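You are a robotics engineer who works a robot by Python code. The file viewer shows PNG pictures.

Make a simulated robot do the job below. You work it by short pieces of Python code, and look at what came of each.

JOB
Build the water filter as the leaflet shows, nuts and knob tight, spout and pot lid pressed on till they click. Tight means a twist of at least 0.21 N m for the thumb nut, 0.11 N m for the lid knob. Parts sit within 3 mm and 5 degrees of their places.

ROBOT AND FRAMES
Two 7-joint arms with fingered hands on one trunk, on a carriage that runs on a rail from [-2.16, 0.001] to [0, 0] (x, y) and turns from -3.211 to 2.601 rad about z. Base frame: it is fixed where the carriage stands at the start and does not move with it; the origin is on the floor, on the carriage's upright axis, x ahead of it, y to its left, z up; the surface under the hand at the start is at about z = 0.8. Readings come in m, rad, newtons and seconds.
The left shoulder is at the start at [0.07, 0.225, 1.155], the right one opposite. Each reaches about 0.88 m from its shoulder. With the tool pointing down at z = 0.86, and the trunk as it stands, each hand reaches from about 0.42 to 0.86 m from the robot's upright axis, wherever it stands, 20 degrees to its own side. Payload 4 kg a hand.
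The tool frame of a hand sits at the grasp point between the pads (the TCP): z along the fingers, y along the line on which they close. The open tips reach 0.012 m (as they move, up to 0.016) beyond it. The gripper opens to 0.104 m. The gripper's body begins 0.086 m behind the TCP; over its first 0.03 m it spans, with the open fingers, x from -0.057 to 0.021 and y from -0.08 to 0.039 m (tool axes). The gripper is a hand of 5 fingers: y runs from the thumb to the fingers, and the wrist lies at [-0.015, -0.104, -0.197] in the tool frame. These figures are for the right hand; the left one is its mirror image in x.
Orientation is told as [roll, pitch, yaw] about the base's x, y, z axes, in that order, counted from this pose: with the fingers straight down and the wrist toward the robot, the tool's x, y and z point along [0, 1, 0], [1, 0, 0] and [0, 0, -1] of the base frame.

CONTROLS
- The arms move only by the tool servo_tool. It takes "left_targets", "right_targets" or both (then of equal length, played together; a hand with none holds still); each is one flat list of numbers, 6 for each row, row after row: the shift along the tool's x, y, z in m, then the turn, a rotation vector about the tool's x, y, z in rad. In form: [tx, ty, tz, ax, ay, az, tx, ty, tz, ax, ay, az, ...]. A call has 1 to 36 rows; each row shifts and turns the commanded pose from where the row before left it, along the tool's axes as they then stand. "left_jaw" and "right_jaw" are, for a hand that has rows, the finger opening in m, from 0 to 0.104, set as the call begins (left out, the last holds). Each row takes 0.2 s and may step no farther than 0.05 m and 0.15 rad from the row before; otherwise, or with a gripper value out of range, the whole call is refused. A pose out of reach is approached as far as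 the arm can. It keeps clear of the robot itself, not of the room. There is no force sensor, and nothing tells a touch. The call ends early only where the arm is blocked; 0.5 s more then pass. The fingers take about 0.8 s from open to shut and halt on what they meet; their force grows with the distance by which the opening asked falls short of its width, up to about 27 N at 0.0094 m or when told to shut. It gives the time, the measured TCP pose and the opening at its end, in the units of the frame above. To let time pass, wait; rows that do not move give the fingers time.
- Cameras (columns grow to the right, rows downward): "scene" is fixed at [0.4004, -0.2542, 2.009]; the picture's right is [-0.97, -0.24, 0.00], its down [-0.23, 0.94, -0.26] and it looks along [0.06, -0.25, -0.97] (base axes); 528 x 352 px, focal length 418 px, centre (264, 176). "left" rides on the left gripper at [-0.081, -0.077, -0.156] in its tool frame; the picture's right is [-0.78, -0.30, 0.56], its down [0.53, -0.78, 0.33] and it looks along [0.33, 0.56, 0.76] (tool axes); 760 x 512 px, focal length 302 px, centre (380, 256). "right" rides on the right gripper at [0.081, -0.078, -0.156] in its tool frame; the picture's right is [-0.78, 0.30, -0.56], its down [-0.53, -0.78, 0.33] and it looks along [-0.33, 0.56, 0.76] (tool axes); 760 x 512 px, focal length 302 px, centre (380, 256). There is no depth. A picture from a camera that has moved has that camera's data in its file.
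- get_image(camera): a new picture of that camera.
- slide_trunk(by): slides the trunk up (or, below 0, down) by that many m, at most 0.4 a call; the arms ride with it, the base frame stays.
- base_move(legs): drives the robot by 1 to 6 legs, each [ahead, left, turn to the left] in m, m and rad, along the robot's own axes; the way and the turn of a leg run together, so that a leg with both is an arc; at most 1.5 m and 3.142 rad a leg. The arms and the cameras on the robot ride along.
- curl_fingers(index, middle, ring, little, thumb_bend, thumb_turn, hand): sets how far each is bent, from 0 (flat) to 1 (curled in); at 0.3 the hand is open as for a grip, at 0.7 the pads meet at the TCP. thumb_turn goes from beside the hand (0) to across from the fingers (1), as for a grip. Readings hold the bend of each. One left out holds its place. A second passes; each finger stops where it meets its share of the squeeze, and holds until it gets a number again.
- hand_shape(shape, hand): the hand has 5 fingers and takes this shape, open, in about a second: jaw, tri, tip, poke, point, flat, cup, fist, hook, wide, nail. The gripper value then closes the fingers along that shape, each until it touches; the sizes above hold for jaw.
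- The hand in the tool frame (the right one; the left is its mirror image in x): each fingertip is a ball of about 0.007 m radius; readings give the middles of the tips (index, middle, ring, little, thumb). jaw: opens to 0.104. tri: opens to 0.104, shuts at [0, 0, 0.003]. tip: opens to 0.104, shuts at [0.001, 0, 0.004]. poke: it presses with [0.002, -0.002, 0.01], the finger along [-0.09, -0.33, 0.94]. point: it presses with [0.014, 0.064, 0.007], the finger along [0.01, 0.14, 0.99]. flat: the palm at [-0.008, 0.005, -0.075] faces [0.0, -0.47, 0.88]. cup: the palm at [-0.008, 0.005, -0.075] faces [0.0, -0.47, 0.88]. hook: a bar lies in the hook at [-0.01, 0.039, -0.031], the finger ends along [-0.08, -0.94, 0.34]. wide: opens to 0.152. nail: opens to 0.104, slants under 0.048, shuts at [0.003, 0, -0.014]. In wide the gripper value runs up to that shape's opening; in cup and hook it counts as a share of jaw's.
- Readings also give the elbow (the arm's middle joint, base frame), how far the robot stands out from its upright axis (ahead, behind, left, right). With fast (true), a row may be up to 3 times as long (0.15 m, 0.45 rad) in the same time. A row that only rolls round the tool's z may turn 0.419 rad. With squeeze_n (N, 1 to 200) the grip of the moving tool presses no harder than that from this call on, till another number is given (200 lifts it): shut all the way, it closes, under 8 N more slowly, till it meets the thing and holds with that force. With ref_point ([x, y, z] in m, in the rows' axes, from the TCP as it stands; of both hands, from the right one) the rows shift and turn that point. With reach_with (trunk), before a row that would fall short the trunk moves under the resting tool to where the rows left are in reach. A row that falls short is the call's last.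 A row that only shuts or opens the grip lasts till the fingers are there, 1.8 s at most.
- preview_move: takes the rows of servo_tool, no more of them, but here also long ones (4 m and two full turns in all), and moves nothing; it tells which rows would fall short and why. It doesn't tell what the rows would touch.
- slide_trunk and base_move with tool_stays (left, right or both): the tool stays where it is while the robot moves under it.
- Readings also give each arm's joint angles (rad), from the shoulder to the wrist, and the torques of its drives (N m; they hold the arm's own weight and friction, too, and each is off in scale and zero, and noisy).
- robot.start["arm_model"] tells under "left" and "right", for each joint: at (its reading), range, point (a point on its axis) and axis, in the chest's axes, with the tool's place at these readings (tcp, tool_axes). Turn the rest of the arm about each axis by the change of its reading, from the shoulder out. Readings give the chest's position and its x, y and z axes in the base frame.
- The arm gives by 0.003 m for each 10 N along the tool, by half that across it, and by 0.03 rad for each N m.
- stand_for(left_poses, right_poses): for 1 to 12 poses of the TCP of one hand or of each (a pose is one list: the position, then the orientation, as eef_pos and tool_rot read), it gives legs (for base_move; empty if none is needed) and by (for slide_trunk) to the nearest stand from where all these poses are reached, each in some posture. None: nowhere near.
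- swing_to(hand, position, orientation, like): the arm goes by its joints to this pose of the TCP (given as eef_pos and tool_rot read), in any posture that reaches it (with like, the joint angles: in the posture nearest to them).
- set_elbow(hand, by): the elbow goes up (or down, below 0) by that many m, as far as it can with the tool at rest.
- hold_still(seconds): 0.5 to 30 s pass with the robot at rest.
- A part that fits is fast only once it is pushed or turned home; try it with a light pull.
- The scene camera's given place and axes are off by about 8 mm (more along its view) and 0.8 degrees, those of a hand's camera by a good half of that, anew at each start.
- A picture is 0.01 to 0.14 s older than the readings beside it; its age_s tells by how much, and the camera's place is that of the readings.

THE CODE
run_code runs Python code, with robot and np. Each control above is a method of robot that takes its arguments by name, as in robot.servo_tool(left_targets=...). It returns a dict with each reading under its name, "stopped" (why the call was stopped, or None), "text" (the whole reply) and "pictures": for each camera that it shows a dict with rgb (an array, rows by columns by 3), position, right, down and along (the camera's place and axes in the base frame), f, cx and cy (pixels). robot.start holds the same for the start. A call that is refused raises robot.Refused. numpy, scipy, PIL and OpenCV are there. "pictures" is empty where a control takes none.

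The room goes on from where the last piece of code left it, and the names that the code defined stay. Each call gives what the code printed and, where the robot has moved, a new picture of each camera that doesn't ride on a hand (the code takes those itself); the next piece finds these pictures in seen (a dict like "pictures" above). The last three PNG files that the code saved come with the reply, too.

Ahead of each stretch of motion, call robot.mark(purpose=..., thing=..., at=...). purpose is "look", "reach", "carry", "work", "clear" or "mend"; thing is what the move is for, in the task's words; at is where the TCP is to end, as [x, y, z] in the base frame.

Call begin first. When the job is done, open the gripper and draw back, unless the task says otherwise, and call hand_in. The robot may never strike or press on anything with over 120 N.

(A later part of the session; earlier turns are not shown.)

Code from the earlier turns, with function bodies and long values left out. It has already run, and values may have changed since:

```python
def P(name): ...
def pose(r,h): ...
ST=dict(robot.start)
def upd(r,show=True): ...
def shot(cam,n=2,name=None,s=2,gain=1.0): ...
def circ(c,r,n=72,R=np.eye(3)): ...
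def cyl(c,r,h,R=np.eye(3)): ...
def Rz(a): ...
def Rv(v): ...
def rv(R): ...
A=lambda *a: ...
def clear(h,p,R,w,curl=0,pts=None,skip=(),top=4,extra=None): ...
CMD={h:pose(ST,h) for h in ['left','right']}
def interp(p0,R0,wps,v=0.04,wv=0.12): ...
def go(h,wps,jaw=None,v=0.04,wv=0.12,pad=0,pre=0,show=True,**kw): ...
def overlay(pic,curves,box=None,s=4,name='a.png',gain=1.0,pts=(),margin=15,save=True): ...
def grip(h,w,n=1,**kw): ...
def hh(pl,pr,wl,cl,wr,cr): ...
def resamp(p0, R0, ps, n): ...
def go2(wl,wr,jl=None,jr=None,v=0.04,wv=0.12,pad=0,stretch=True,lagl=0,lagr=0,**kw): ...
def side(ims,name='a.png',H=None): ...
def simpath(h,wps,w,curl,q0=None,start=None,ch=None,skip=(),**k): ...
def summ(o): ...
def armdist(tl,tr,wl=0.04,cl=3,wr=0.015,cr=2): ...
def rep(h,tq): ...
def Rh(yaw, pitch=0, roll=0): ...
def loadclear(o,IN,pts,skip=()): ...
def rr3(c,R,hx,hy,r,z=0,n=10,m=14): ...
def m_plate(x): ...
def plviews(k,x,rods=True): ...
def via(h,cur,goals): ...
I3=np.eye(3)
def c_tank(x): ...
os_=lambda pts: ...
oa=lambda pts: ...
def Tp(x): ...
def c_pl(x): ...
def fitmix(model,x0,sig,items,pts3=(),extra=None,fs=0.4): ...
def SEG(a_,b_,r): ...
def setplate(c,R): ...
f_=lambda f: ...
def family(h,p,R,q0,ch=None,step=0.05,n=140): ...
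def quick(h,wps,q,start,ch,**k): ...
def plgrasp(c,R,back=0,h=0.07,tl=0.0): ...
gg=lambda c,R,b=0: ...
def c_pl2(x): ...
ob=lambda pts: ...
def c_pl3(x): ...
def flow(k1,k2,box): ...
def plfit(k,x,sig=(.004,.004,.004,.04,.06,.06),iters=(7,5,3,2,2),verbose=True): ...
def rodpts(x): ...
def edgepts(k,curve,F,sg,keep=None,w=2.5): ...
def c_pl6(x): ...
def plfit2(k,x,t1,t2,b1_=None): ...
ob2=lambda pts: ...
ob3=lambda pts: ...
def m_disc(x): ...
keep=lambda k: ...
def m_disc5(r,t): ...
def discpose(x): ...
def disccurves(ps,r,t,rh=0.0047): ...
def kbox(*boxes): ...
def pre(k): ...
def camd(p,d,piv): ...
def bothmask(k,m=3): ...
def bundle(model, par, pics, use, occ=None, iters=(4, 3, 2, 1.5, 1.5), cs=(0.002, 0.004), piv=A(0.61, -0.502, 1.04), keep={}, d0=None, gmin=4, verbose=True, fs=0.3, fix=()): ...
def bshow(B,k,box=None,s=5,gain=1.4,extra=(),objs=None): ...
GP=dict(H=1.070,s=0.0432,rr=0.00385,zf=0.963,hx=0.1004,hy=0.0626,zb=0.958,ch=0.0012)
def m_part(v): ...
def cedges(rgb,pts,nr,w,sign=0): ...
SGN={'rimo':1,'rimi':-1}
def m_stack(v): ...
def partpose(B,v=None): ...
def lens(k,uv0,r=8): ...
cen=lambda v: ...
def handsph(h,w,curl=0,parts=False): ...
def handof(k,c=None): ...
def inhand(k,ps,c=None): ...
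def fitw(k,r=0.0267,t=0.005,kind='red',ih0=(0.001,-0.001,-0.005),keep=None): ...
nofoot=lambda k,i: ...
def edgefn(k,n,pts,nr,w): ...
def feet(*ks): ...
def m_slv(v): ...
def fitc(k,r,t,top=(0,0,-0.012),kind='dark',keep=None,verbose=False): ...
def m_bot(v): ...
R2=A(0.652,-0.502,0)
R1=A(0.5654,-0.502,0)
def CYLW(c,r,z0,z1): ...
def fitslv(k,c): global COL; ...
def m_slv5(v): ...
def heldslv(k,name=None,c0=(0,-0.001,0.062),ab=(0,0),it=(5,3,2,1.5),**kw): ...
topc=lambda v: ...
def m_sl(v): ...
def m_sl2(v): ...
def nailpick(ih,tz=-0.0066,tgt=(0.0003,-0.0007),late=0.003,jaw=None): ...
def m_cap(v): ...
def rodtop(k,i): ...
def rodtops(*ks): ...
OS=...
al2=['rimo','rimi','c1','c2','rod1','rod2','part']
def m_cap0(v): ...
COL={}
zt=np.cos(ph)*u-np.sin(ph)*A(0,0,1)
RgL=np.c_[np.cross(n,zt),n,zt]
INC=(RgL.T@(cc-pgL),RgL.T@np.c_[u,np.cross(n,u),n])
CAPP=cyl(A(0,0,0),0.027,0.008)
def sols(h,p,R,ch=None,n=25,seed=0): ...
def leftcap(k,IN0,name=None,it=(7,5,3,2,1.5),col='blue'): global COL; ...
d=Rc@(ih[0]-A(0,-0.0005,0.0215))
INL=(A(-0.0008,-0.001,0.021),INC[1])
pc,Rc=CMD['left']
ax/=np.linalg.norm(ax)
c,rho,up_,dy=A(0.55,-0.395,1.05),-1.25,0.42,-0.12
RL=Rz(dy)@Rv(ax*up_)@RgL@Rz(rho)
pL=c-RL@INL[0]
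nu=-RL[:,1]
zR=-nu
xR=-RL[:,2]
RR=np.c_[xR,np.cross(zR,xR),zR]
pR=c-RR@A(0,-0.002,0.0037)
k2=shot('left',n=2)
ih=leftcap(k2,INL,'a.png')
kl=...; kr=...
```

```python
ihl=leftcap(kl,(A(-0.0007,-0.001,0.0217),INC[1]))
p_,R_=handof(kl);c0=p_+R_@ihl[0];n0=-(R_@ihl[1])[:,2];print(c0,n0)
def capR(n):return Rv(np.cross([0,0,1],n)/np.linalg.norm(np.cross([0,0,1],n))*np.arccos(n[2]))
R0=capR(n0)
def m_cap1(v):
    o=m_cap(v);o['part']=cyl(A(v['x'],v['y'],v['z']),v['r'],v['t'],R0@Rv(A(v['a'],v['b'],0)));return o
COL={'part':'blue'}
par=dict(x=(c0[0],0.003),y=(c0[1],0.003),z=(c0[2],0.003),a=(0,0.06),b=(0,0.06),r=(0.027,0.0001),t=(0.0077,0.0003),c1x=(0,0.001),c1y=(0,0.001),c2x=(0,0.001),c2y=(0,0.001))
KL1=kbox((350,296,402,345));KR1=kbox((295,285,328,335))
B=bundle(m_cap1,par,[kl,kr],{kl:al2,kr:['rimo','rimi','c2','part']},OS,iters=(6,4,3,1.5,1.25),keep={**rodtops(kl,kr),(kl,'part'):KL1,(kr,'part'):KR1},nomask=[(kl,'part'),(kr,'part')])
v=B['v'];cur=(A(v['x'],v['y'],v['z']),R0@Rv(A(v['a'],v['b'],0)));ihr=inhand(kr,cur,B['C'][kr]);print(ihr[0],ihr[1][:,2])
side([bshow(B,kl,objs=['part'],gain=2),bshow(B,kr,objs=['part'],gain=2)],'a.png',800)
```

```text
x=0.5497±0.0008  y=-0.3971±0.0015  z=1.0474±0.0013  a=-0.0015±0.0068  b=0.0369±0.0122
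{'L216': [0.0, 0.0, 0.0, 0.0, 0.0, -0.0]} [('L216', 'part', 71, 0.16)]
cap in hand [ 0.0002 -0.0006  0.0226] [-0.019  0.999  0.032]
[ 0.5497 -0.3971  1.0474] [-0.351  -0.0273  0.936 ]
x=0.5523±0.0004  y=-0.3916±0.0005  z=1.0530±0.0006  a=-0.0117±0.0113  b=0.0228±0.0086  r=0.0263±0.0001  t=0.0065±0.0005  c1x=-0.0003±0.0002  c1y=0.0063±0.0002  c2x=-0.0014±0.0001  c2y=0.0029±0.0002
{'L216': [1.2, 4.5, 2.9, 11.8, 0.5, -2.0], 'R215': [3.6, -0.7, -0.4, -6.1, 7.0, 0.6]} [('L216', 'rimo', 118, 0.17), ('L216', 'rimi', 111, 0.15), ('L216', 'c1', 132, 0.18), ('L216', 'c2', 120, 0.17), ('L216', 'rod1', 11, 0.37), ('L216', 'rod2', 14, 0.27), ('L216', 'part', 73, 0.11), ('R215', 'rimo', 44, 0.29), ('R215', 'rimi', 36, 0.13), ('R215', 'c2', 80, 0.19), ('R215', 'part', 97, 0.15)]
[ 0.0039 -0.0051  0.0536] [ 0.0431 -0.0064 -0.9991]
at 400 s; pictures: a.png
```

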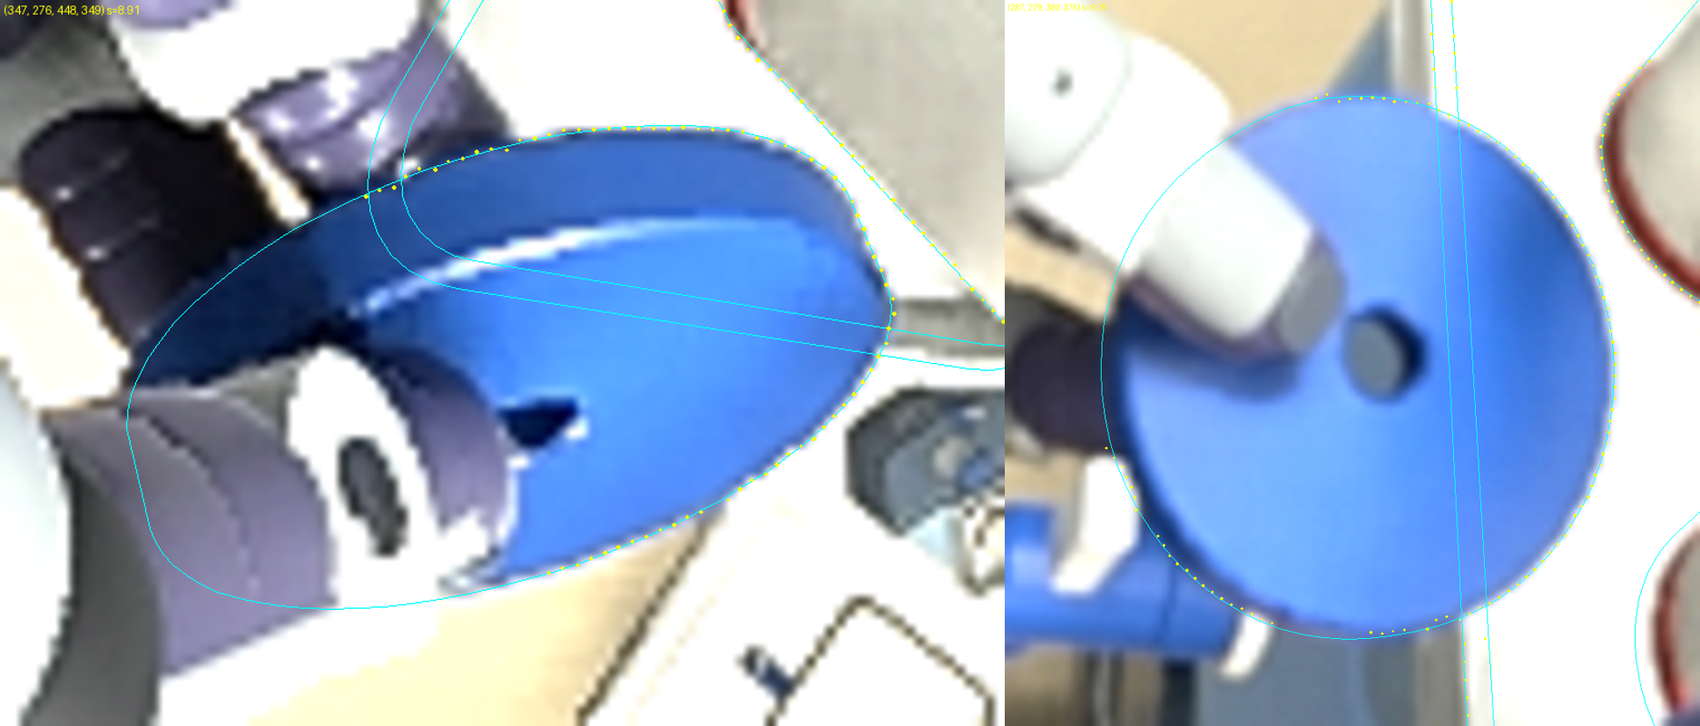

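```python
def m_c(v):
    R=R0@Rv(A(v['a'],v['b'],0));c=A(v['x'],v['y'],v['z'])
    return dict(part=np.vstack([cyl(c,v['r'],v['t']-0.0016,R),cyl(c,v['r']-0.0008,v['t'],R)]))
par=dict(x=(c0[0],0.003),y=(c0[1],0.003),z=(c0[2],0.003),a=(0,0.06),b=(0,0.06),r=(0.027,0),t=(0.008,0))
B=bundle(m_c,par,[kl,kr],{kl:['part'],kr:['part']},None,iters=(6,4,3,1.5,1.25),keep={(kl,'part'):KL1,(kr,'part'):KR1},nomask=[(kl,'part'),(kr,'part')],cs=(0.0012,0.003),piv=c0)
v=B['v'];cur=(A(v['x'],v['y'],v['z']),R0@Rv(A(v['a'],v['b'],0)));ihr=inhand(kr,cur,B['C'][kr]);print(ihr[0],ihr[1][:,2],inhand(kl,cur,B['C'][kl])[0])
side([bshow(B,kl,objs=['part'],gain=2),bshow(B,kr,objs=['part'],gain=2)],'a.png',800)
```

```text
x=0.5514±0.0017  y=-0.3950±0.0019  z=1.0479±0.0019  a=-0.0069±0.0106  b=0.0031±0.0103
{'L216': [0.9, 0.8, -0.5, -0.6, 0.8, -0.2], 'R215': [-1.2, -1.1, 0.4, 0.7, -0.8, 0.2]} [('L216', 'part', 70, 0.1), ('R215', 'part', 95, 0.11)]
[ 0.0011 -0.0026  0.0605] [ 0.0411 -0.0181 -0.999 ] [-0.0005 -0.0012  0.0211]
at 400 s; pictures: a.png
```

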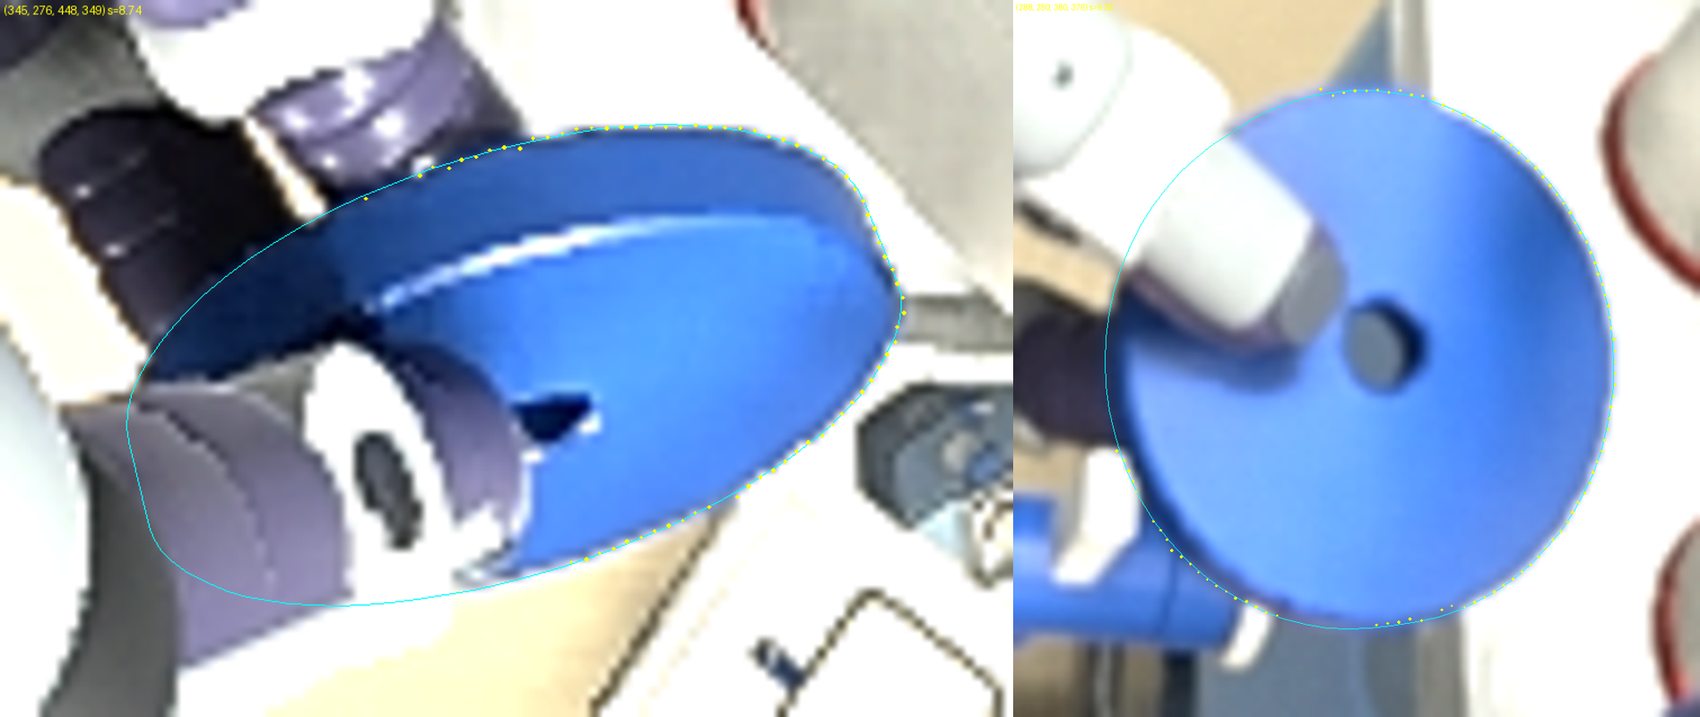

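```python
def align(a,b):
    ax=np.cross(a,b);s=np.linalg.norm(ax);return Rv(ax/s*np.arctan2(s,a@b)) if s>1e-9 else I3
def handto(h,ih,nh,ti,tn):
    # command that puts a thing seen at (ih, normal nh) in the hand to (ti, tn)
    pc,Rc=CMD[h];M=align(np.array(tn)/np.linalg.norm(tn),np.array(nh));Rn=Rc@M;return pc+Rc@np.array(ih)-Rn@np.array(ti),Rn
g=handto('right',ihr[0],ihr[1][:,2],(-0.0003,-0.0015,0.0028),(0,0.015,-1))
robot.mark(purpose='mend',thing='fallen blue cap',at=[float(t) for t in g[0]])
go('right',[(g[0]-g[1][:,2]*0.025,g[1],0.018),(g[0],g[1],0.013)],jaw=0.068,pad=1)
kr=shot('right',n=3);kl=shot('left',n=3)
par.update(x=(v['x'],0.002),y=(v['y'],0.002),z=(v['z'],0.002))
KR1=kbox((325,262,372,318),(391,225,440,276),(408,300,470,400),(335,345,394,400))
B=bundle(m_c,par,[kr],{kr:['part']},None,iters=(6,4,3,1.5,1.25),keep={(kr,'part'):KR1},nomask=[(kr,'part')],fix=[kr],piv=c0)
v=B['v'];cur=(A(v['x'],v['y'],v['z']),R0@Rv(A(v['a'],v['b'],0)));ihr=inhand(kr,cur);print(ihr[0],ihr[1][:,2],ST['right_fingertips'])
side([overlay(kl,[],box=(340,240,490,380),s=6,gain=2,save=False),bshow(B,kr,(300,230,450,390),5.5,gain=2)],'a.png',850)
```

```text
right t 401.4 pos [ 0.5519 -0.3954  1.052 ] err mm [ 1.1 -1.6  0.5] rot err [ 0.005 -0.    -0.001] w 0.069 
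  q [0.974, 0.937, -0.606, 1.993, 0.719, -1.374, 0.857] el [0.1513, -0.5319, 1.0348] chest z 1.1381 
  tq [13.74, 5.19, 5.74, 2.25, -0.58, 0.85, 0.02]
pic R217
pic L218
x=0.5520±0.0008  y=-0.3963±0.0007  z=1.0486±0.0010  a=-0.0324±0.0196  b=0.0045±0.0282
{'R217': [-0.0, 0.0, -0.0, 0.0, -0.0, 0.0]} [('R217', 'part', 60, 0.08)]
[-0.0013 -0.0011  0.0035] [ 0.029   0.0111 -0.9995] [[0.008, 0.0427, 0.0043], [-0.0089, 0.0412, 0.0039], [-0.0251, -0.0067, -0.056], [-0.036, -0.0074, -0.0622], [0.0002, -0.0401, 0.0024]]
at 401 s; pictures: scene, a.png
```

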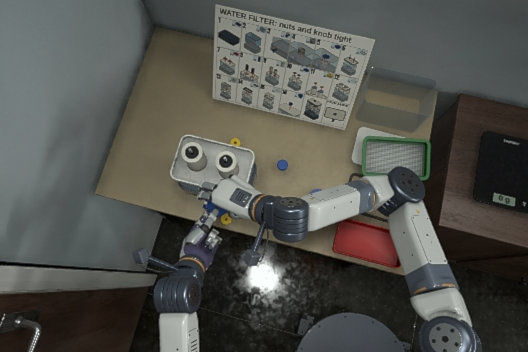

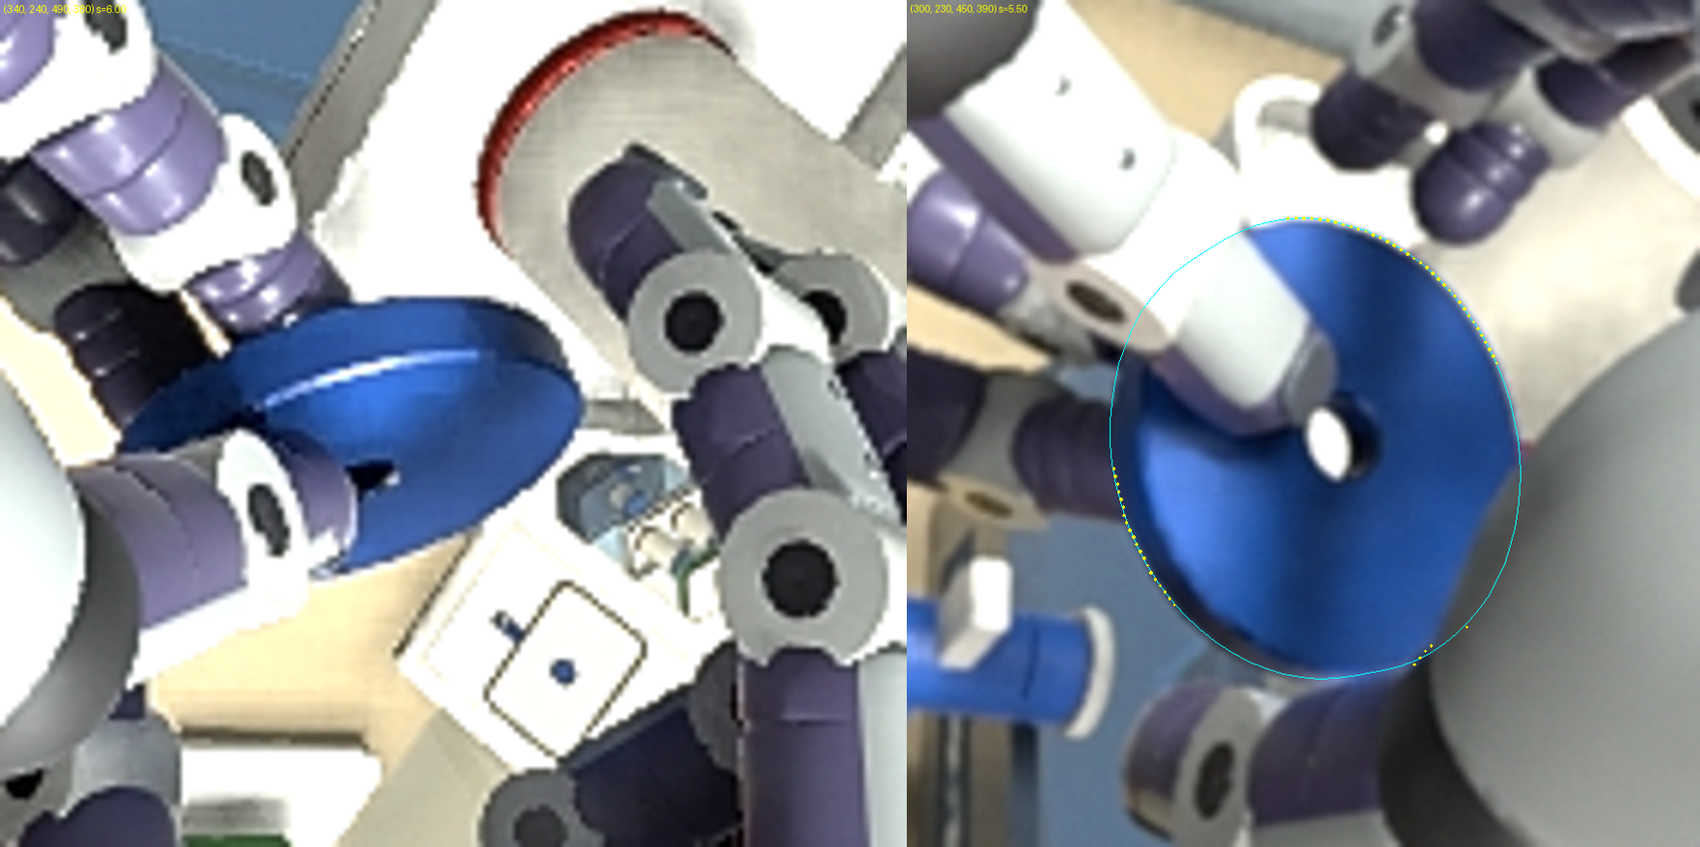

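```python
p_,R_=handof(kl);ihl=leftcap(kl,(A(-0.0005,-0.0012,0.0211),INC[1]));cl=p_+R_@ihl[0];nl=-(R_@ihl[1])[:,2]
def ballcurve(k,t,r=0.007):
    d=t-P(k)['position'];d=d/np.linalg.norm(d);a=np.cross(d,[0,0,1]);a/=np.linalg.norm(a);b=np.cross(d,a)
    return np.array([t+r*(a*np.cos(u_)+b*np.sin(u_)) for u_ in np.linspace(0,6.28,40)])
# right tips placed by the right camera's view of the cap
pr_,Rr_=handof(kr);T=np.array(ST['right_fingertips'])[[0,1,4]]@Rr_.T+pr_+(cl-cur[0])
print((T-cl)@nl)
overlay(kl,[ballcurve(kl,t) for t in T]+[ballcurve(kl,T[0]+nl*0.003)],box=(340,240,490,380),s=7,gain=2,name='a.png')
```

```text
x=0.5495±0.0008  y=-0.3970±0.0015  z=1.0475±0.0013  a=0.0002±0.0067  b=0.0364±0.0121
{'L218': [0.0, 0.0, 0.0, -0.0, 0.0, 0.0]} [('L218', 'part', 71, 0.16)]
cap in hand [ 0.0002 -0.0006  0.0225] [-0.02   0.999  0.03 ]
[-0.0002  0.0002  0.0005]
at 401 s; pictures: a.png
```

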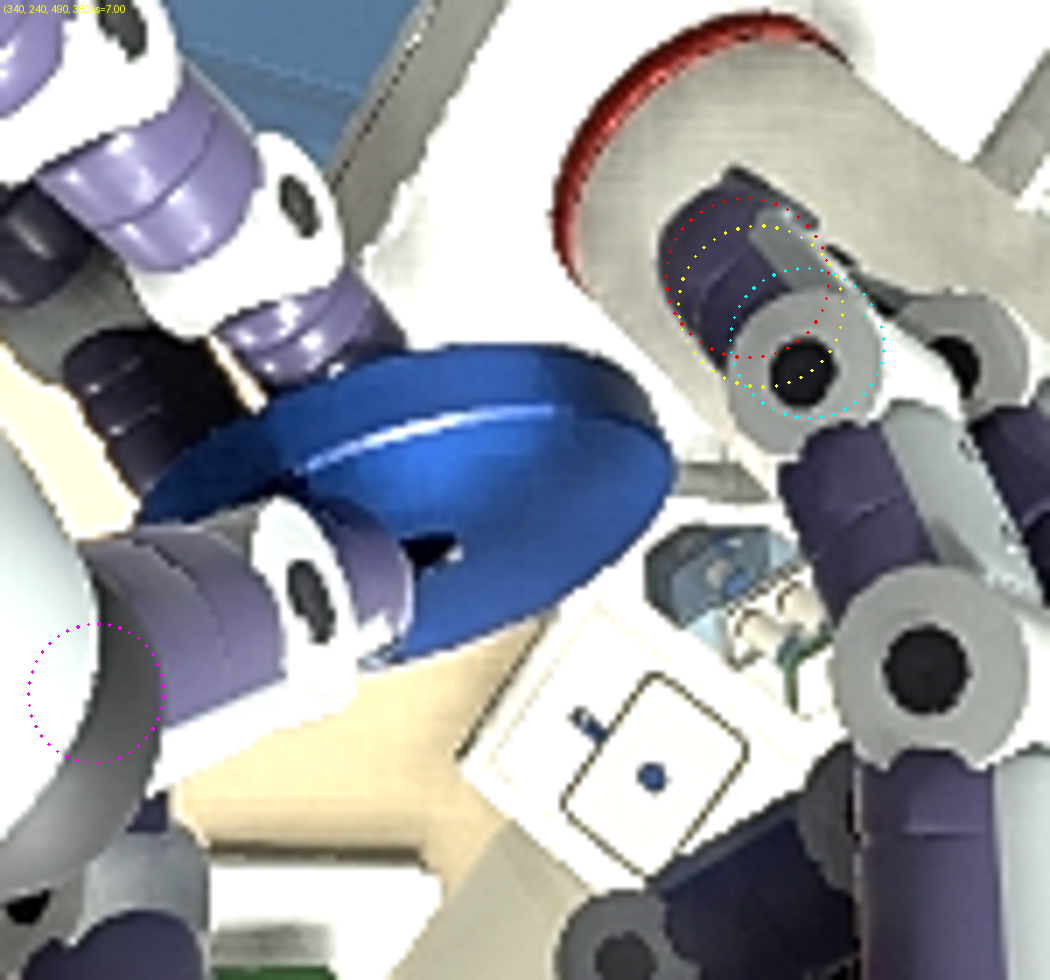

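```python
grip('right',0.0,squeeze_n=6)
k0=shot('right',n=2)
if 0.044<ST['right_gripper_width']<0.056:
    grip('left',0.03,show=False)
k1=shot('right',n=2);kl=shot('left',n=2)
def rightcap(k,c=(-0.001,-0.001,0.0035),keep=KR1,name=None,it=(6,4,3,1.5,1.25)):
    global R0,COL
    COL={'part':'blue'};p,R=handof(k);c=p+R@A(*c);R0=capR(-R[:,2]+1e-6)
    B=bundle(m_c,dict(x=(c[0],0.003),y=(c[1],0.003),z=(c[2],0.003),a=(0,0.06),b=(0,0.06),r=(0.027,0),t=(0.008,0)),[k],{k:['part']},None,iters=it,keep={(k,'part'):keep},nomask=[(k,'part')],fix=[k],piv=c,verbose=False)
    v=B['v'];cur=(A(v['x'],v['y'],v['z']),R0@Rv(A(v['a'],v['b'],0)));ih=inhand(k,cur);print(k,'cap in hand',ih[0],ih[1][:,2].round(3),len(B['E'][0][2]))
    return ih,bshow(B,k,(300,230,450,390),5.5,gain=2)
KR2=kbox((325,262,372,318),(372,225,440,282),(408,300,470,400),(335,342,394,400))
_,a=rightcap(k0,keep=KR2);ih,b=rightcap(k1,keep=KR2);side([a,b],'a.png');overlay(kl,[],box=(340,240,490,380),s=6,gain=2,name='b.png')
```

```text
right t 402.9 pos [ 0.5521 -0.3955  1.0521] err mm [ 1.3 -1.7  0.6] rot err [ 0.005 -0.    -0.001] w 0.0504 
  q [0.974, 0.937, -0.606, 1.993, 0.719, -1.374, 0.857] el [0.1513, -0.5319, 1.0348] chest z 1.1381 
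  tq [13.49, 4.86, 5.2, 2.16, -0.35, 0.83, 0.0]
  tips [[0.0089, 0.0283, 0.0037], [-0.0077, 0.0297, 0.004], [-0.0256, -0.0074, -0.0549], [-0.0357, -0.0089, -0.0616], [0.0004, -0.0368, 0.0027]] [0.54, 0.52, 0.95, 0.96, 0.47, 1.0]
pic R219
  tips [[-0.0092, 0.0225, 0.0043], [0.009, 0.0218, 0.0043], [0.025, -0.007, -0.0571], [0.036, -0.0087, -0.0644], [-0.0001, -0.0226, 0.003]] [0.58, 0.59, 0.96, 0.98, 0.59, 1.0]
pic R220
pic L221
R219 cap in hand [-0.0012 -0.0005  0.006 ] [-0.031 -0.092 -0.995] 33
R220 cap in hand [-0.0025 -0.0008  0.0078] [ 0.021 -0.069 -0.997] 34
at 404 s; pictures: scene, a.png, b.png
```

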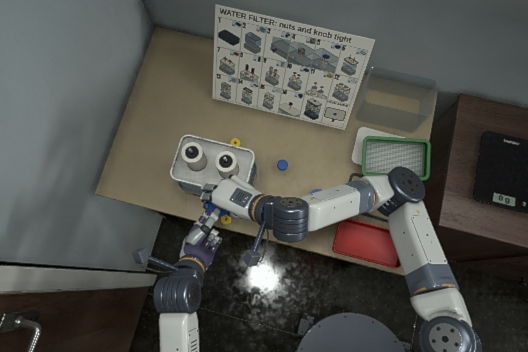

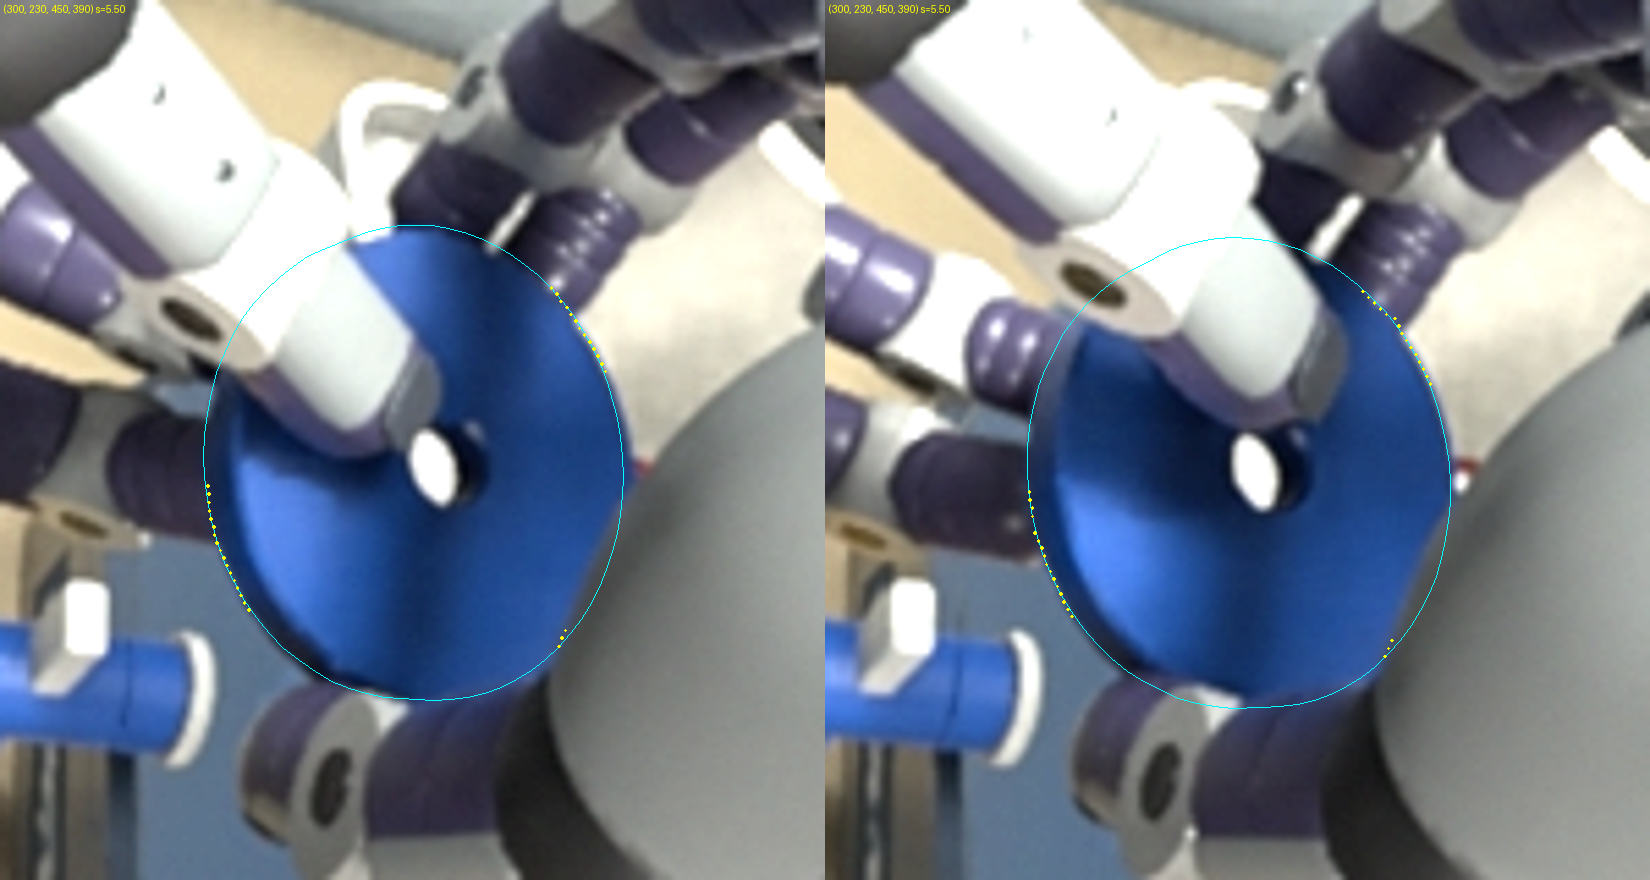

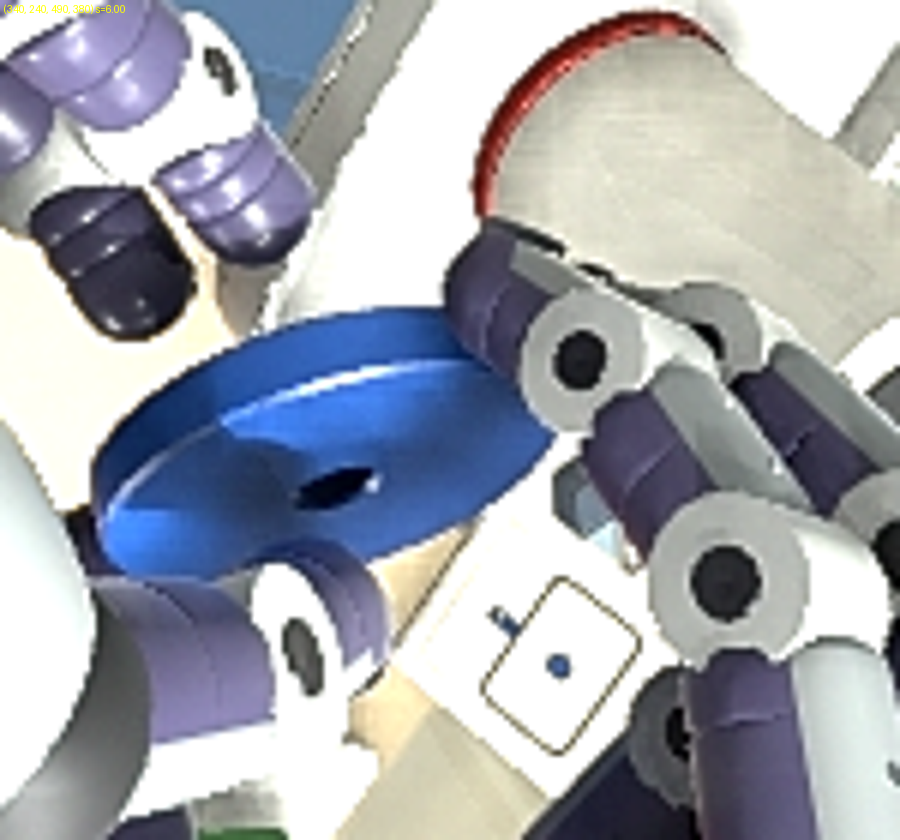

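```python
pc,Rc=CMD['right'];Rg=Rh(-0.55,0.01);t=R2-Rg@A(-0.0013,-0.004,0)+A(-0.002,0.0003,0)
wps=[(pc-Rc[:,0]*0.028+A(0,0,0.003),Rc,0.014),(A(0.56,-0.445,1.088),Rc@Rv(rv(Rc.T@Rg)*0.4),0.025),(A(0.635,-0.492,1.094),Rg,0.03),(A(t[0],t[1],1.082),Rg,0.012)]
o=simpath('right',wps,0.052,2);summ(o);print(loadclear(o,(A(0,-0.004,0.0035),I3),CAPP),min(hh(pose(ST,'left'),t_[:2],0.03,2,0.052,2)[0] for t_ in o))
robot.mark(purpose='carry',thing='blue cap',at=[0.652,-0.502,1.05])
go('right',wps,pad=1)
kr=shot('right',n=3,name='c.png',s=1.5);kl=shot('left',n=3,name='b.png',s=1.5)
```

```text
n 10 min clear (17, 'index', 'rod2') maxerr 0.0 max dq 0.24 q4max 2.0 end q [ 1.46  0.59 -0.8   1.05  0.71 -1.56  0.53] el [ 0.28 -0.47  1.12] min el z 1.037
(15, 'rod2', 7) (29, 'index', 'index')
right t 407.1 pos [ 0.6572 -0.5034  1.0824] err mm [ 3.1 -0.7  0.4] rot err [ 0.001  0.003 -0.003] w 0.0453 
  q [1.456, 0.572, -0.768, 1.023, 0.681, -1.562, 0.515] el [0.2801, -0.4589, 1.1183] chest z 1.1381 
  tq [20.27, 0.95, 3.85, 4.2, -0.34, 0.93, 0.02]
pic R222
pic L223
at 407 s; pictures: scene, c.png, b.png
```

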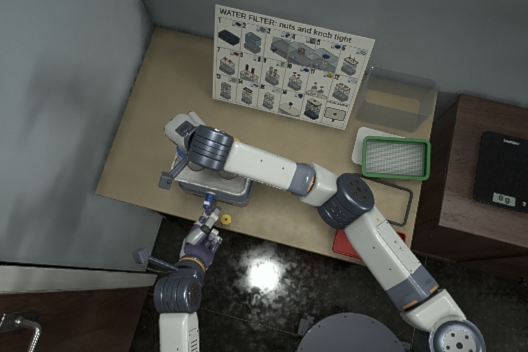

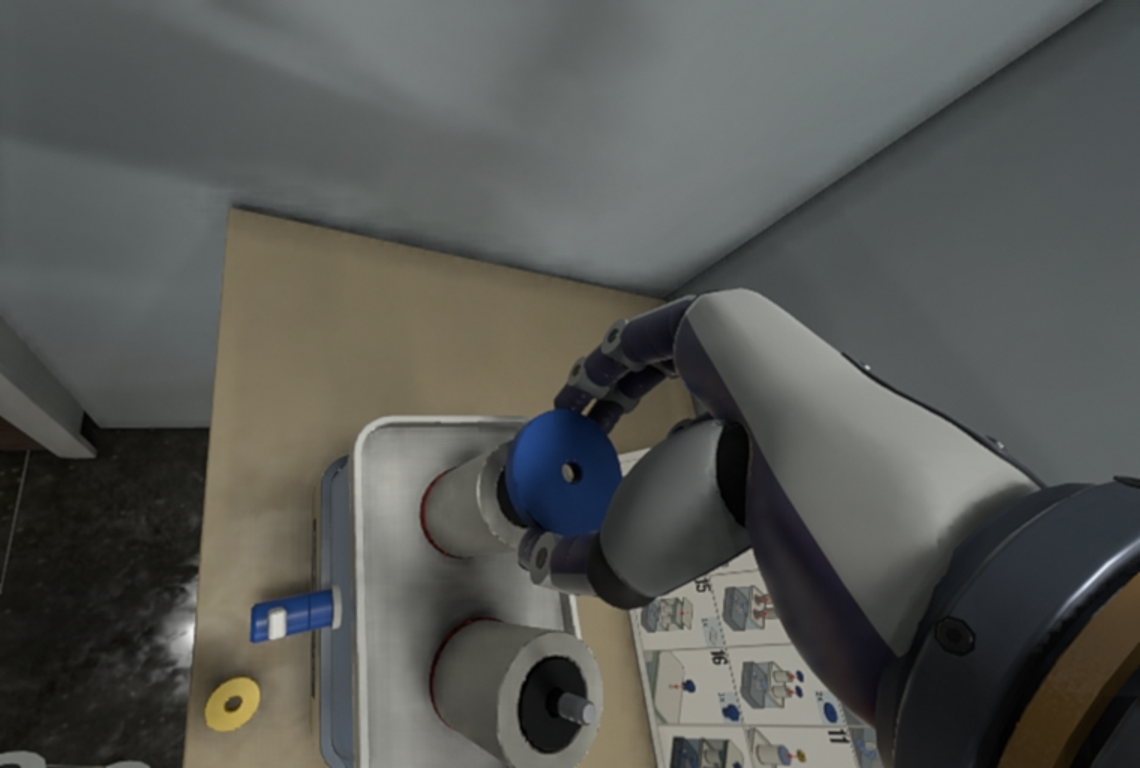

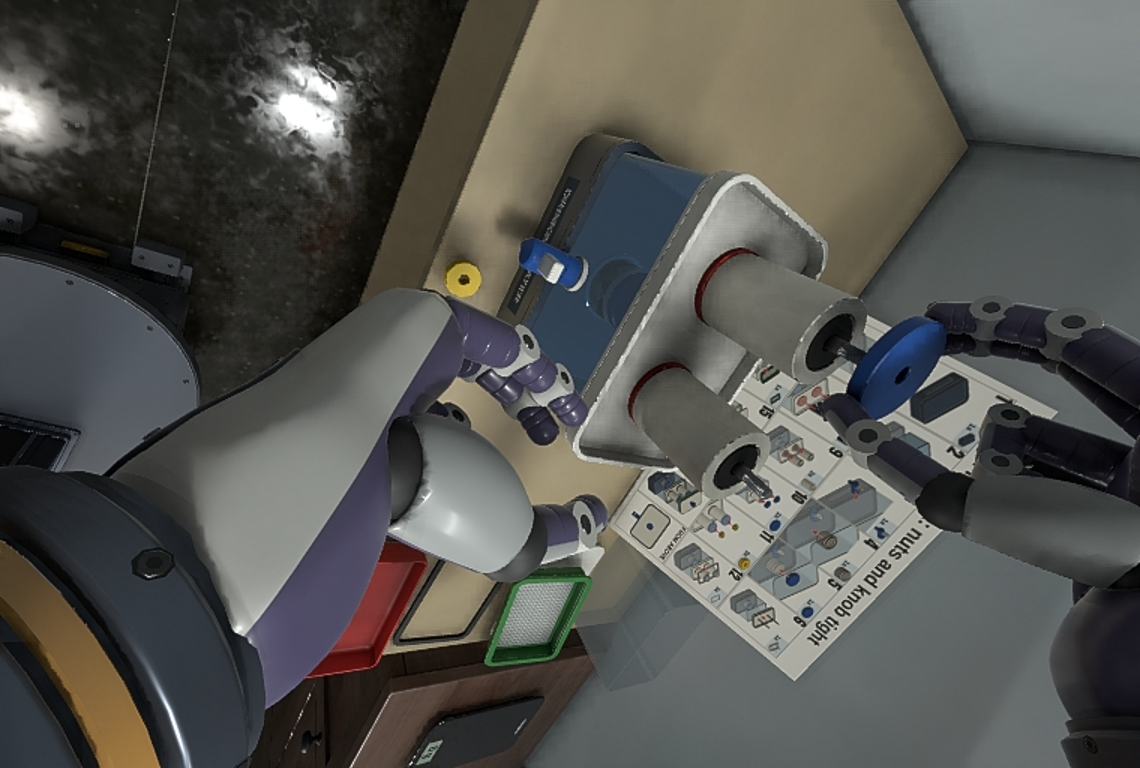

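```python
GP['zs']=1.0425
def m_top(v):
    o=m_stack(v);zs=v.get('zs',GP['zs']);H=v.get('H',GP['H'])
    for i,c in((1,R1),(2,R2)):
        s=c+A(v.get(f'c{i}x',0),v.get(f'c{i}y',0),0)
        o[f'c{i}']=cyl(s+A(0,0,(zs+0.968)/2),0.0261,zs-0.968);o[f'h{i}']=circ(s+A(0,0,zs),0.0169);o[f't{i}']=circ(s+A(0,0,zs),0.0259)
        o[f'w{i}']=cyl(c+A(0,0,0.965),0.0275,0.005)
        o[f'rod{i}']=np.vstack([circ(c+A(0,0,1.045),GP['rr'],24),circ(c+A(0,0,H-GP['ch']),GP['rr'],24),circ(c+A(0,0,H),GP['rr']-GP['ch']*0.7,24)])
    return o
SGN.update(h1=-1,h2=-1,t1=1,t2=1);COL={}
OT={'rimo':['c1','c2','part','rod1','rod2'],'rimi':['c1','c2','part','rod1','rod2'],'c2':['part','rod2','w2'],'c1':['part','rod1','w1'],'rod2':['part','h2'],'rod1':['part','h1'],'h1':['rod1','part'],'h2':['rod2','part'],'t1':['rod1','part'],'t2':['rod2','part']}
al3=['rimo','rimi','c1','c2','h1','h2','rod1','rod2']
ps_=dict(c1x=(0,0.0008),c1y=(0,0.0008),c2x=(0,0.0008),c2y=(-0.001,0.0008),zs=(1.0425,0.001))
B=bundle(m_top,ps_,['L216','L203','R208'],{'L216':al3,'L203':al3,'R208':al3},OT,iters=(5,4,3,2,1.5,1.25),d0={'L203':A(0.0006,0.0003,-0.0007,0.002,0,-0.0014)})
bshow(B,'L216',(370,105,600,345),4.5,1.3).save('a.png');DL2=B['ds']['L216'].copy()
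```

```text
c1x=0.0001±0.0001  c1y=0.0006±0.0001  c2x=-0.0003±0.0001  c2y=-0.0008±0.0001  zs=1.0436±0.0001
{'L216': [2.2, 1.6, -0.3, 0.5, 0.1, -0.7], 'L203': [0.6, 0.4, -0.7, 0.8, 0.3, -0.4], 'R208': [2.8, -1.2, -0.4, 1.1, 2.8, -0.9]} [('L216', 'rimo', 122, 0.13), ('L216', 'rimi', 118, 0.15), ('L216', 'c1', 111, 0.11), ('L216', 'c2', 129, 0.1), ('L216', 'h1', 52, 0.16), ('L216', 'h2', 61, 0.2), ('L216', 'rod1', 24, 0.16), ('L216', 'rod2', 19, 0.08), ('L203', 'rimo', 152, 0.19), ('L203', 'rimi', 148, 0.23), ('L203', 'c1', 128, 0.12), ('L203', 'c2', 135, 0.14), ('L203', 'h1', 85, 0.21), ('L203', 'h2', 58, 0.25), ('L203', 'rod1', 62, 0.29), ('L203', 'rod2', 32, 0.38), ('R208', 'rimo', 94, 0.13), ('R208', 'rimi', 97, 0.2), ('R208', 'c1', 52, 0.13), ('R208', 'c2', 65, 0.19), ('R208', 'h1', 76, 0.23), ('R208', 'h2', 62, 0.16), ('R208', 'rod2', 4, 0.32)]
at 407 s; pictures: a.png
```

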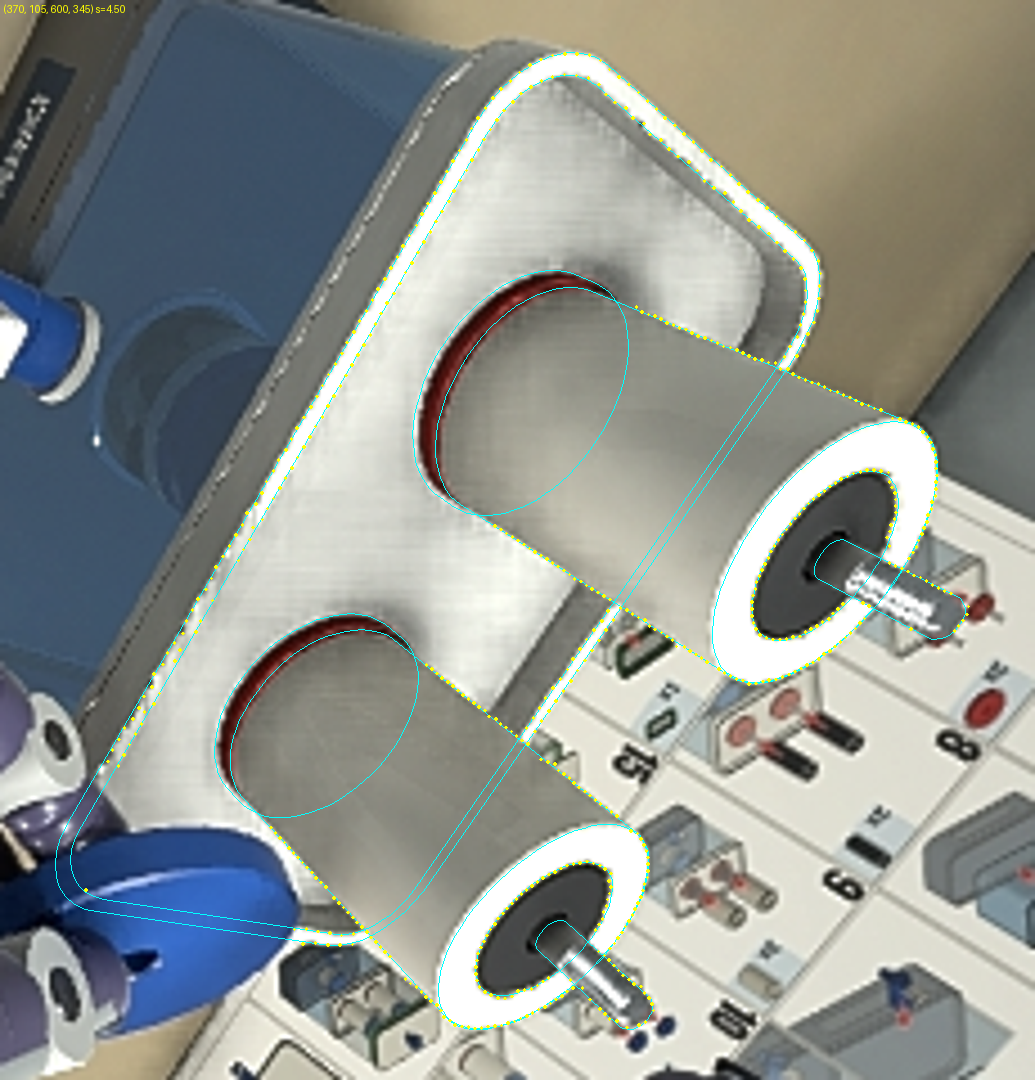

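```python
GP['zs']=1.0436;CL=B['C']['L216'];PIV=A(0.61,-0.502,1.04)
def dto(k,C):
    p=P(k);M=np.c_[C['right'],C['down'],C['along']]@np.c_[p['right'],p['down'],p['along']].T;U,_,Vt=np.linalg.svd(M);M=U@Vt
    return np.r_[C['position']-(PIV+M@(np.array(p['position'])-PIV)),rv(M)]
SL=dict(c1x=(0.0001,0.0002),c1y=(0.0006,0.0002),c2x=(-0.0003,0.0002),c2y=(-0.0008,0.0002))
def m_capT(v):
    o=m_top(v);R=Rv(A(v['a'],v['b'],0));c=A(v['x'],v['y'],v['z'])
    o['part']=np.vstack([cyl(c,v['r'],v['t']-0.0016,R),cyl(c,v['r']-0.0008,v['t'],R)]);return o
COL={'part':'blue'}
par=dict(x=(0.654,0.003),y=(-0.502,0.003),z=(1.078,0.003),a=(0,0.08),b=(0,0.08),r=(0.027,0.0001),t=(0.008,0.0003),**SL)
KR3=kbox((368,225,440,276),(392,225,440,290),(408,310,470,400),(335,350,404,400))
hc=lens(kr,(379,314));print(hc)
B=bundle(m_capT,par,[kl,kr],{kl:al3+['part'],kr:al3+['part']},OT,iters=(6,4,3,1.5,1.25),keep={(kr,'part'):KR3,(kl,'part'):kbox((618,195,660,232),(540,258,575,290))},nomask=[(kr,'part'),(kl,'part')],d0={kl:dto(kl,CL)},pp=[(kr,cen,hc,4)])
ps=partpose(B);v=B['v']
a=bshow(B,kl,(520,185,650,300),8,1.8,disccurves(ps,v['r'],v['t'])[2:]);b=bshow(B,kr,(220,255,440,512),4,1.6,disccurves(ps,v['r'],v['t'])[2:])
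side([a,b],'a.png',920)
```

```text
[378.3488 315.2082]
x=0.6540±0.0002  y=-0.5021±0.0003  z=1.0784±0.0001  a=0.0019±0.0104  b=-0.0096±0.0047  r=0.0271±0.0001  t=0.0080±0.0005  c1x=0.0000±0.0001  c1y=0.0006±0.0001  c2x=-0.0003±0.0001  c2y=-0.0008±0.0001
{'L223': [2.2, 1.6, -0.3, 0.3, -0.8, 0.0], 'R222': [1.4, -1.3, -0.2, -0.3, 1.7, -1.4]} [('L223', 'rimo', 146, 0.19), ('L223', 'rimi', 151, 0.14), ('L223', 'c1', 109, 0.12), ('L223', 'c2', 119, 0.11), ('L223', 'h1', 50, 0.16), ('L223', 'h2', 53, 0.24), ('L223', 'rod1', 28, 0.24), ('L223', 'rod2', 13, 0.14), ('L223', 'part', 94, 0.07), ('R222', 'rimo', 87, 0.14), ('R222', 'rimi', 92, 0.22), ('R222', 'c1', 86, 0.22), ('R222', 'c2', 26, 0.34), ('R222', 'h1', 99, 0.32), ('R222', 'h2', 33, 0.14), ('R222', 'rod1', 13, 0.17), ('R222', 'part', 77, 0.09)]
at 407 s; pictures: a.png
```

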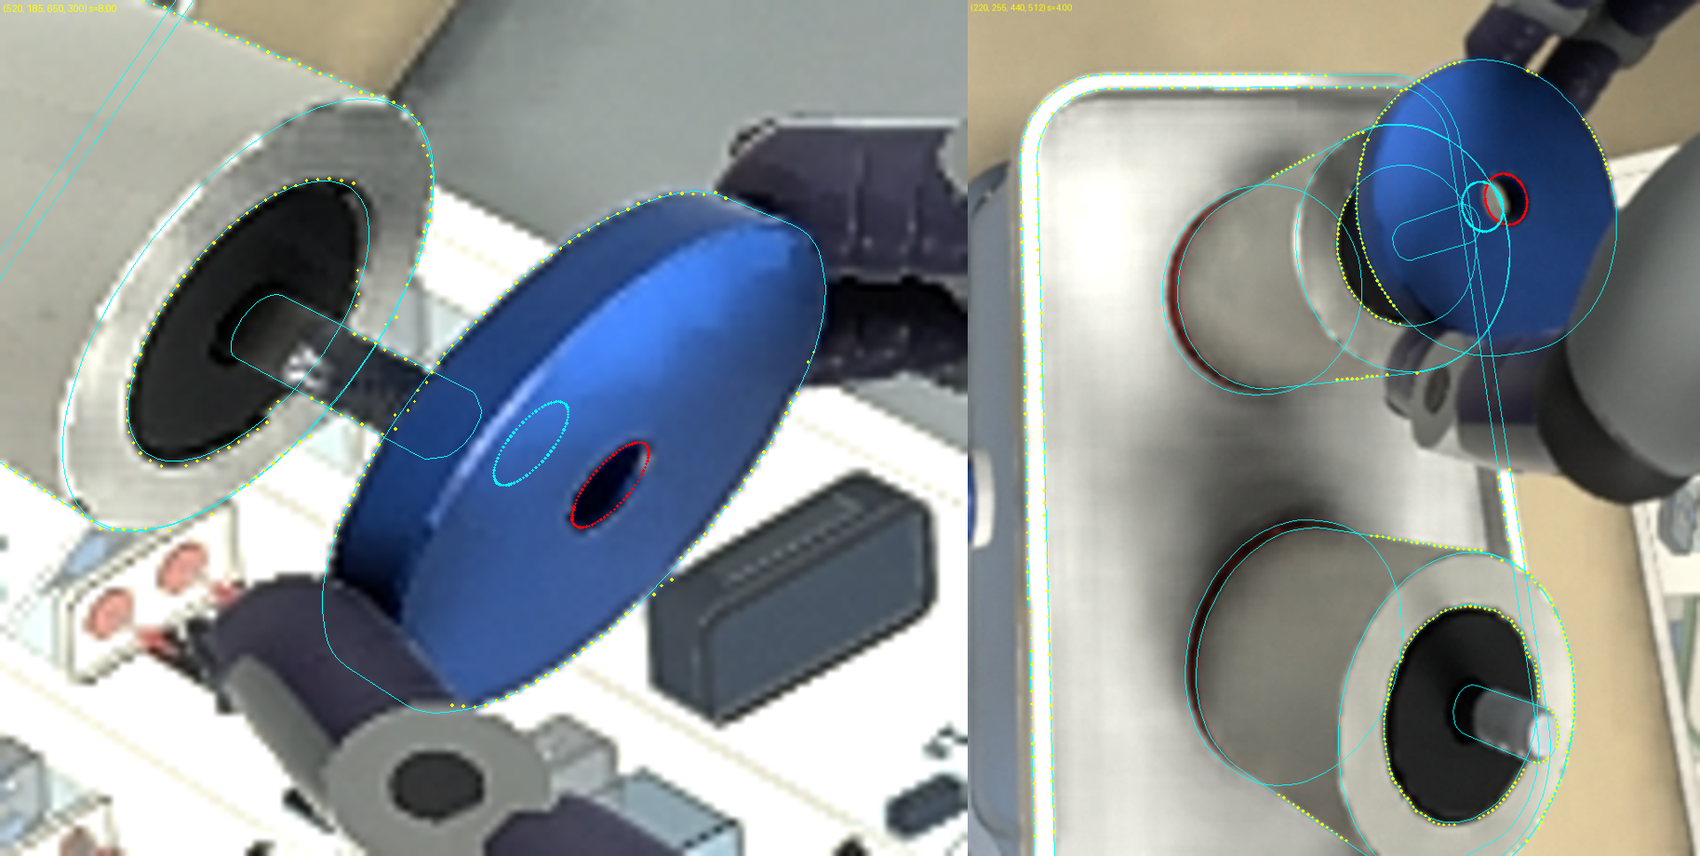

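```python
cur=partpose(B);tq0=ST['right_joint torques']
wps=via('right',cur,[(R2+A(0,0,1.0755),I3,0.003),(R2+A(0,0,1.066),I3,0.0035),(R2+A(0,0,1.0485),I3,0.006)])
go('right',wps[:2],show=False);rep('right',tq0)
k1=shot('right',n=2);fl=flow(kr,k1,(350,285,405,345));print(fl)
if np.abs(fl[0]).max()<1.5 and (pose(ST,'right')[0]-CMD['right'][0])[2]<0.003:
    go('right',wps[2:],pad=1,show=False);rep('right',tq0)
kl=shot('left',n=2);overlay(kl,[],box=(480,165,650,300),s=6,gain=1.6,name='a.png')
```

```text
pos [ 0.6537 -0.5022  1.0685] err [ 1.6  0.4 -1.1] rot [ 0.004  0.001 -0.003] F [0.7 1.1 0.8] w 0.0453
pic R224
(array([0.33, 0.  ]), 0.87)
pos [ 0.6542 -0.5031  1.0511] err [ 2.1 -0.5 -1. ] rot [ 0.004  0.001 -0.003] F [2.  1.4 0.1] w 0.0453
pic L225
at 409 s; pictures: scene, a.png
```

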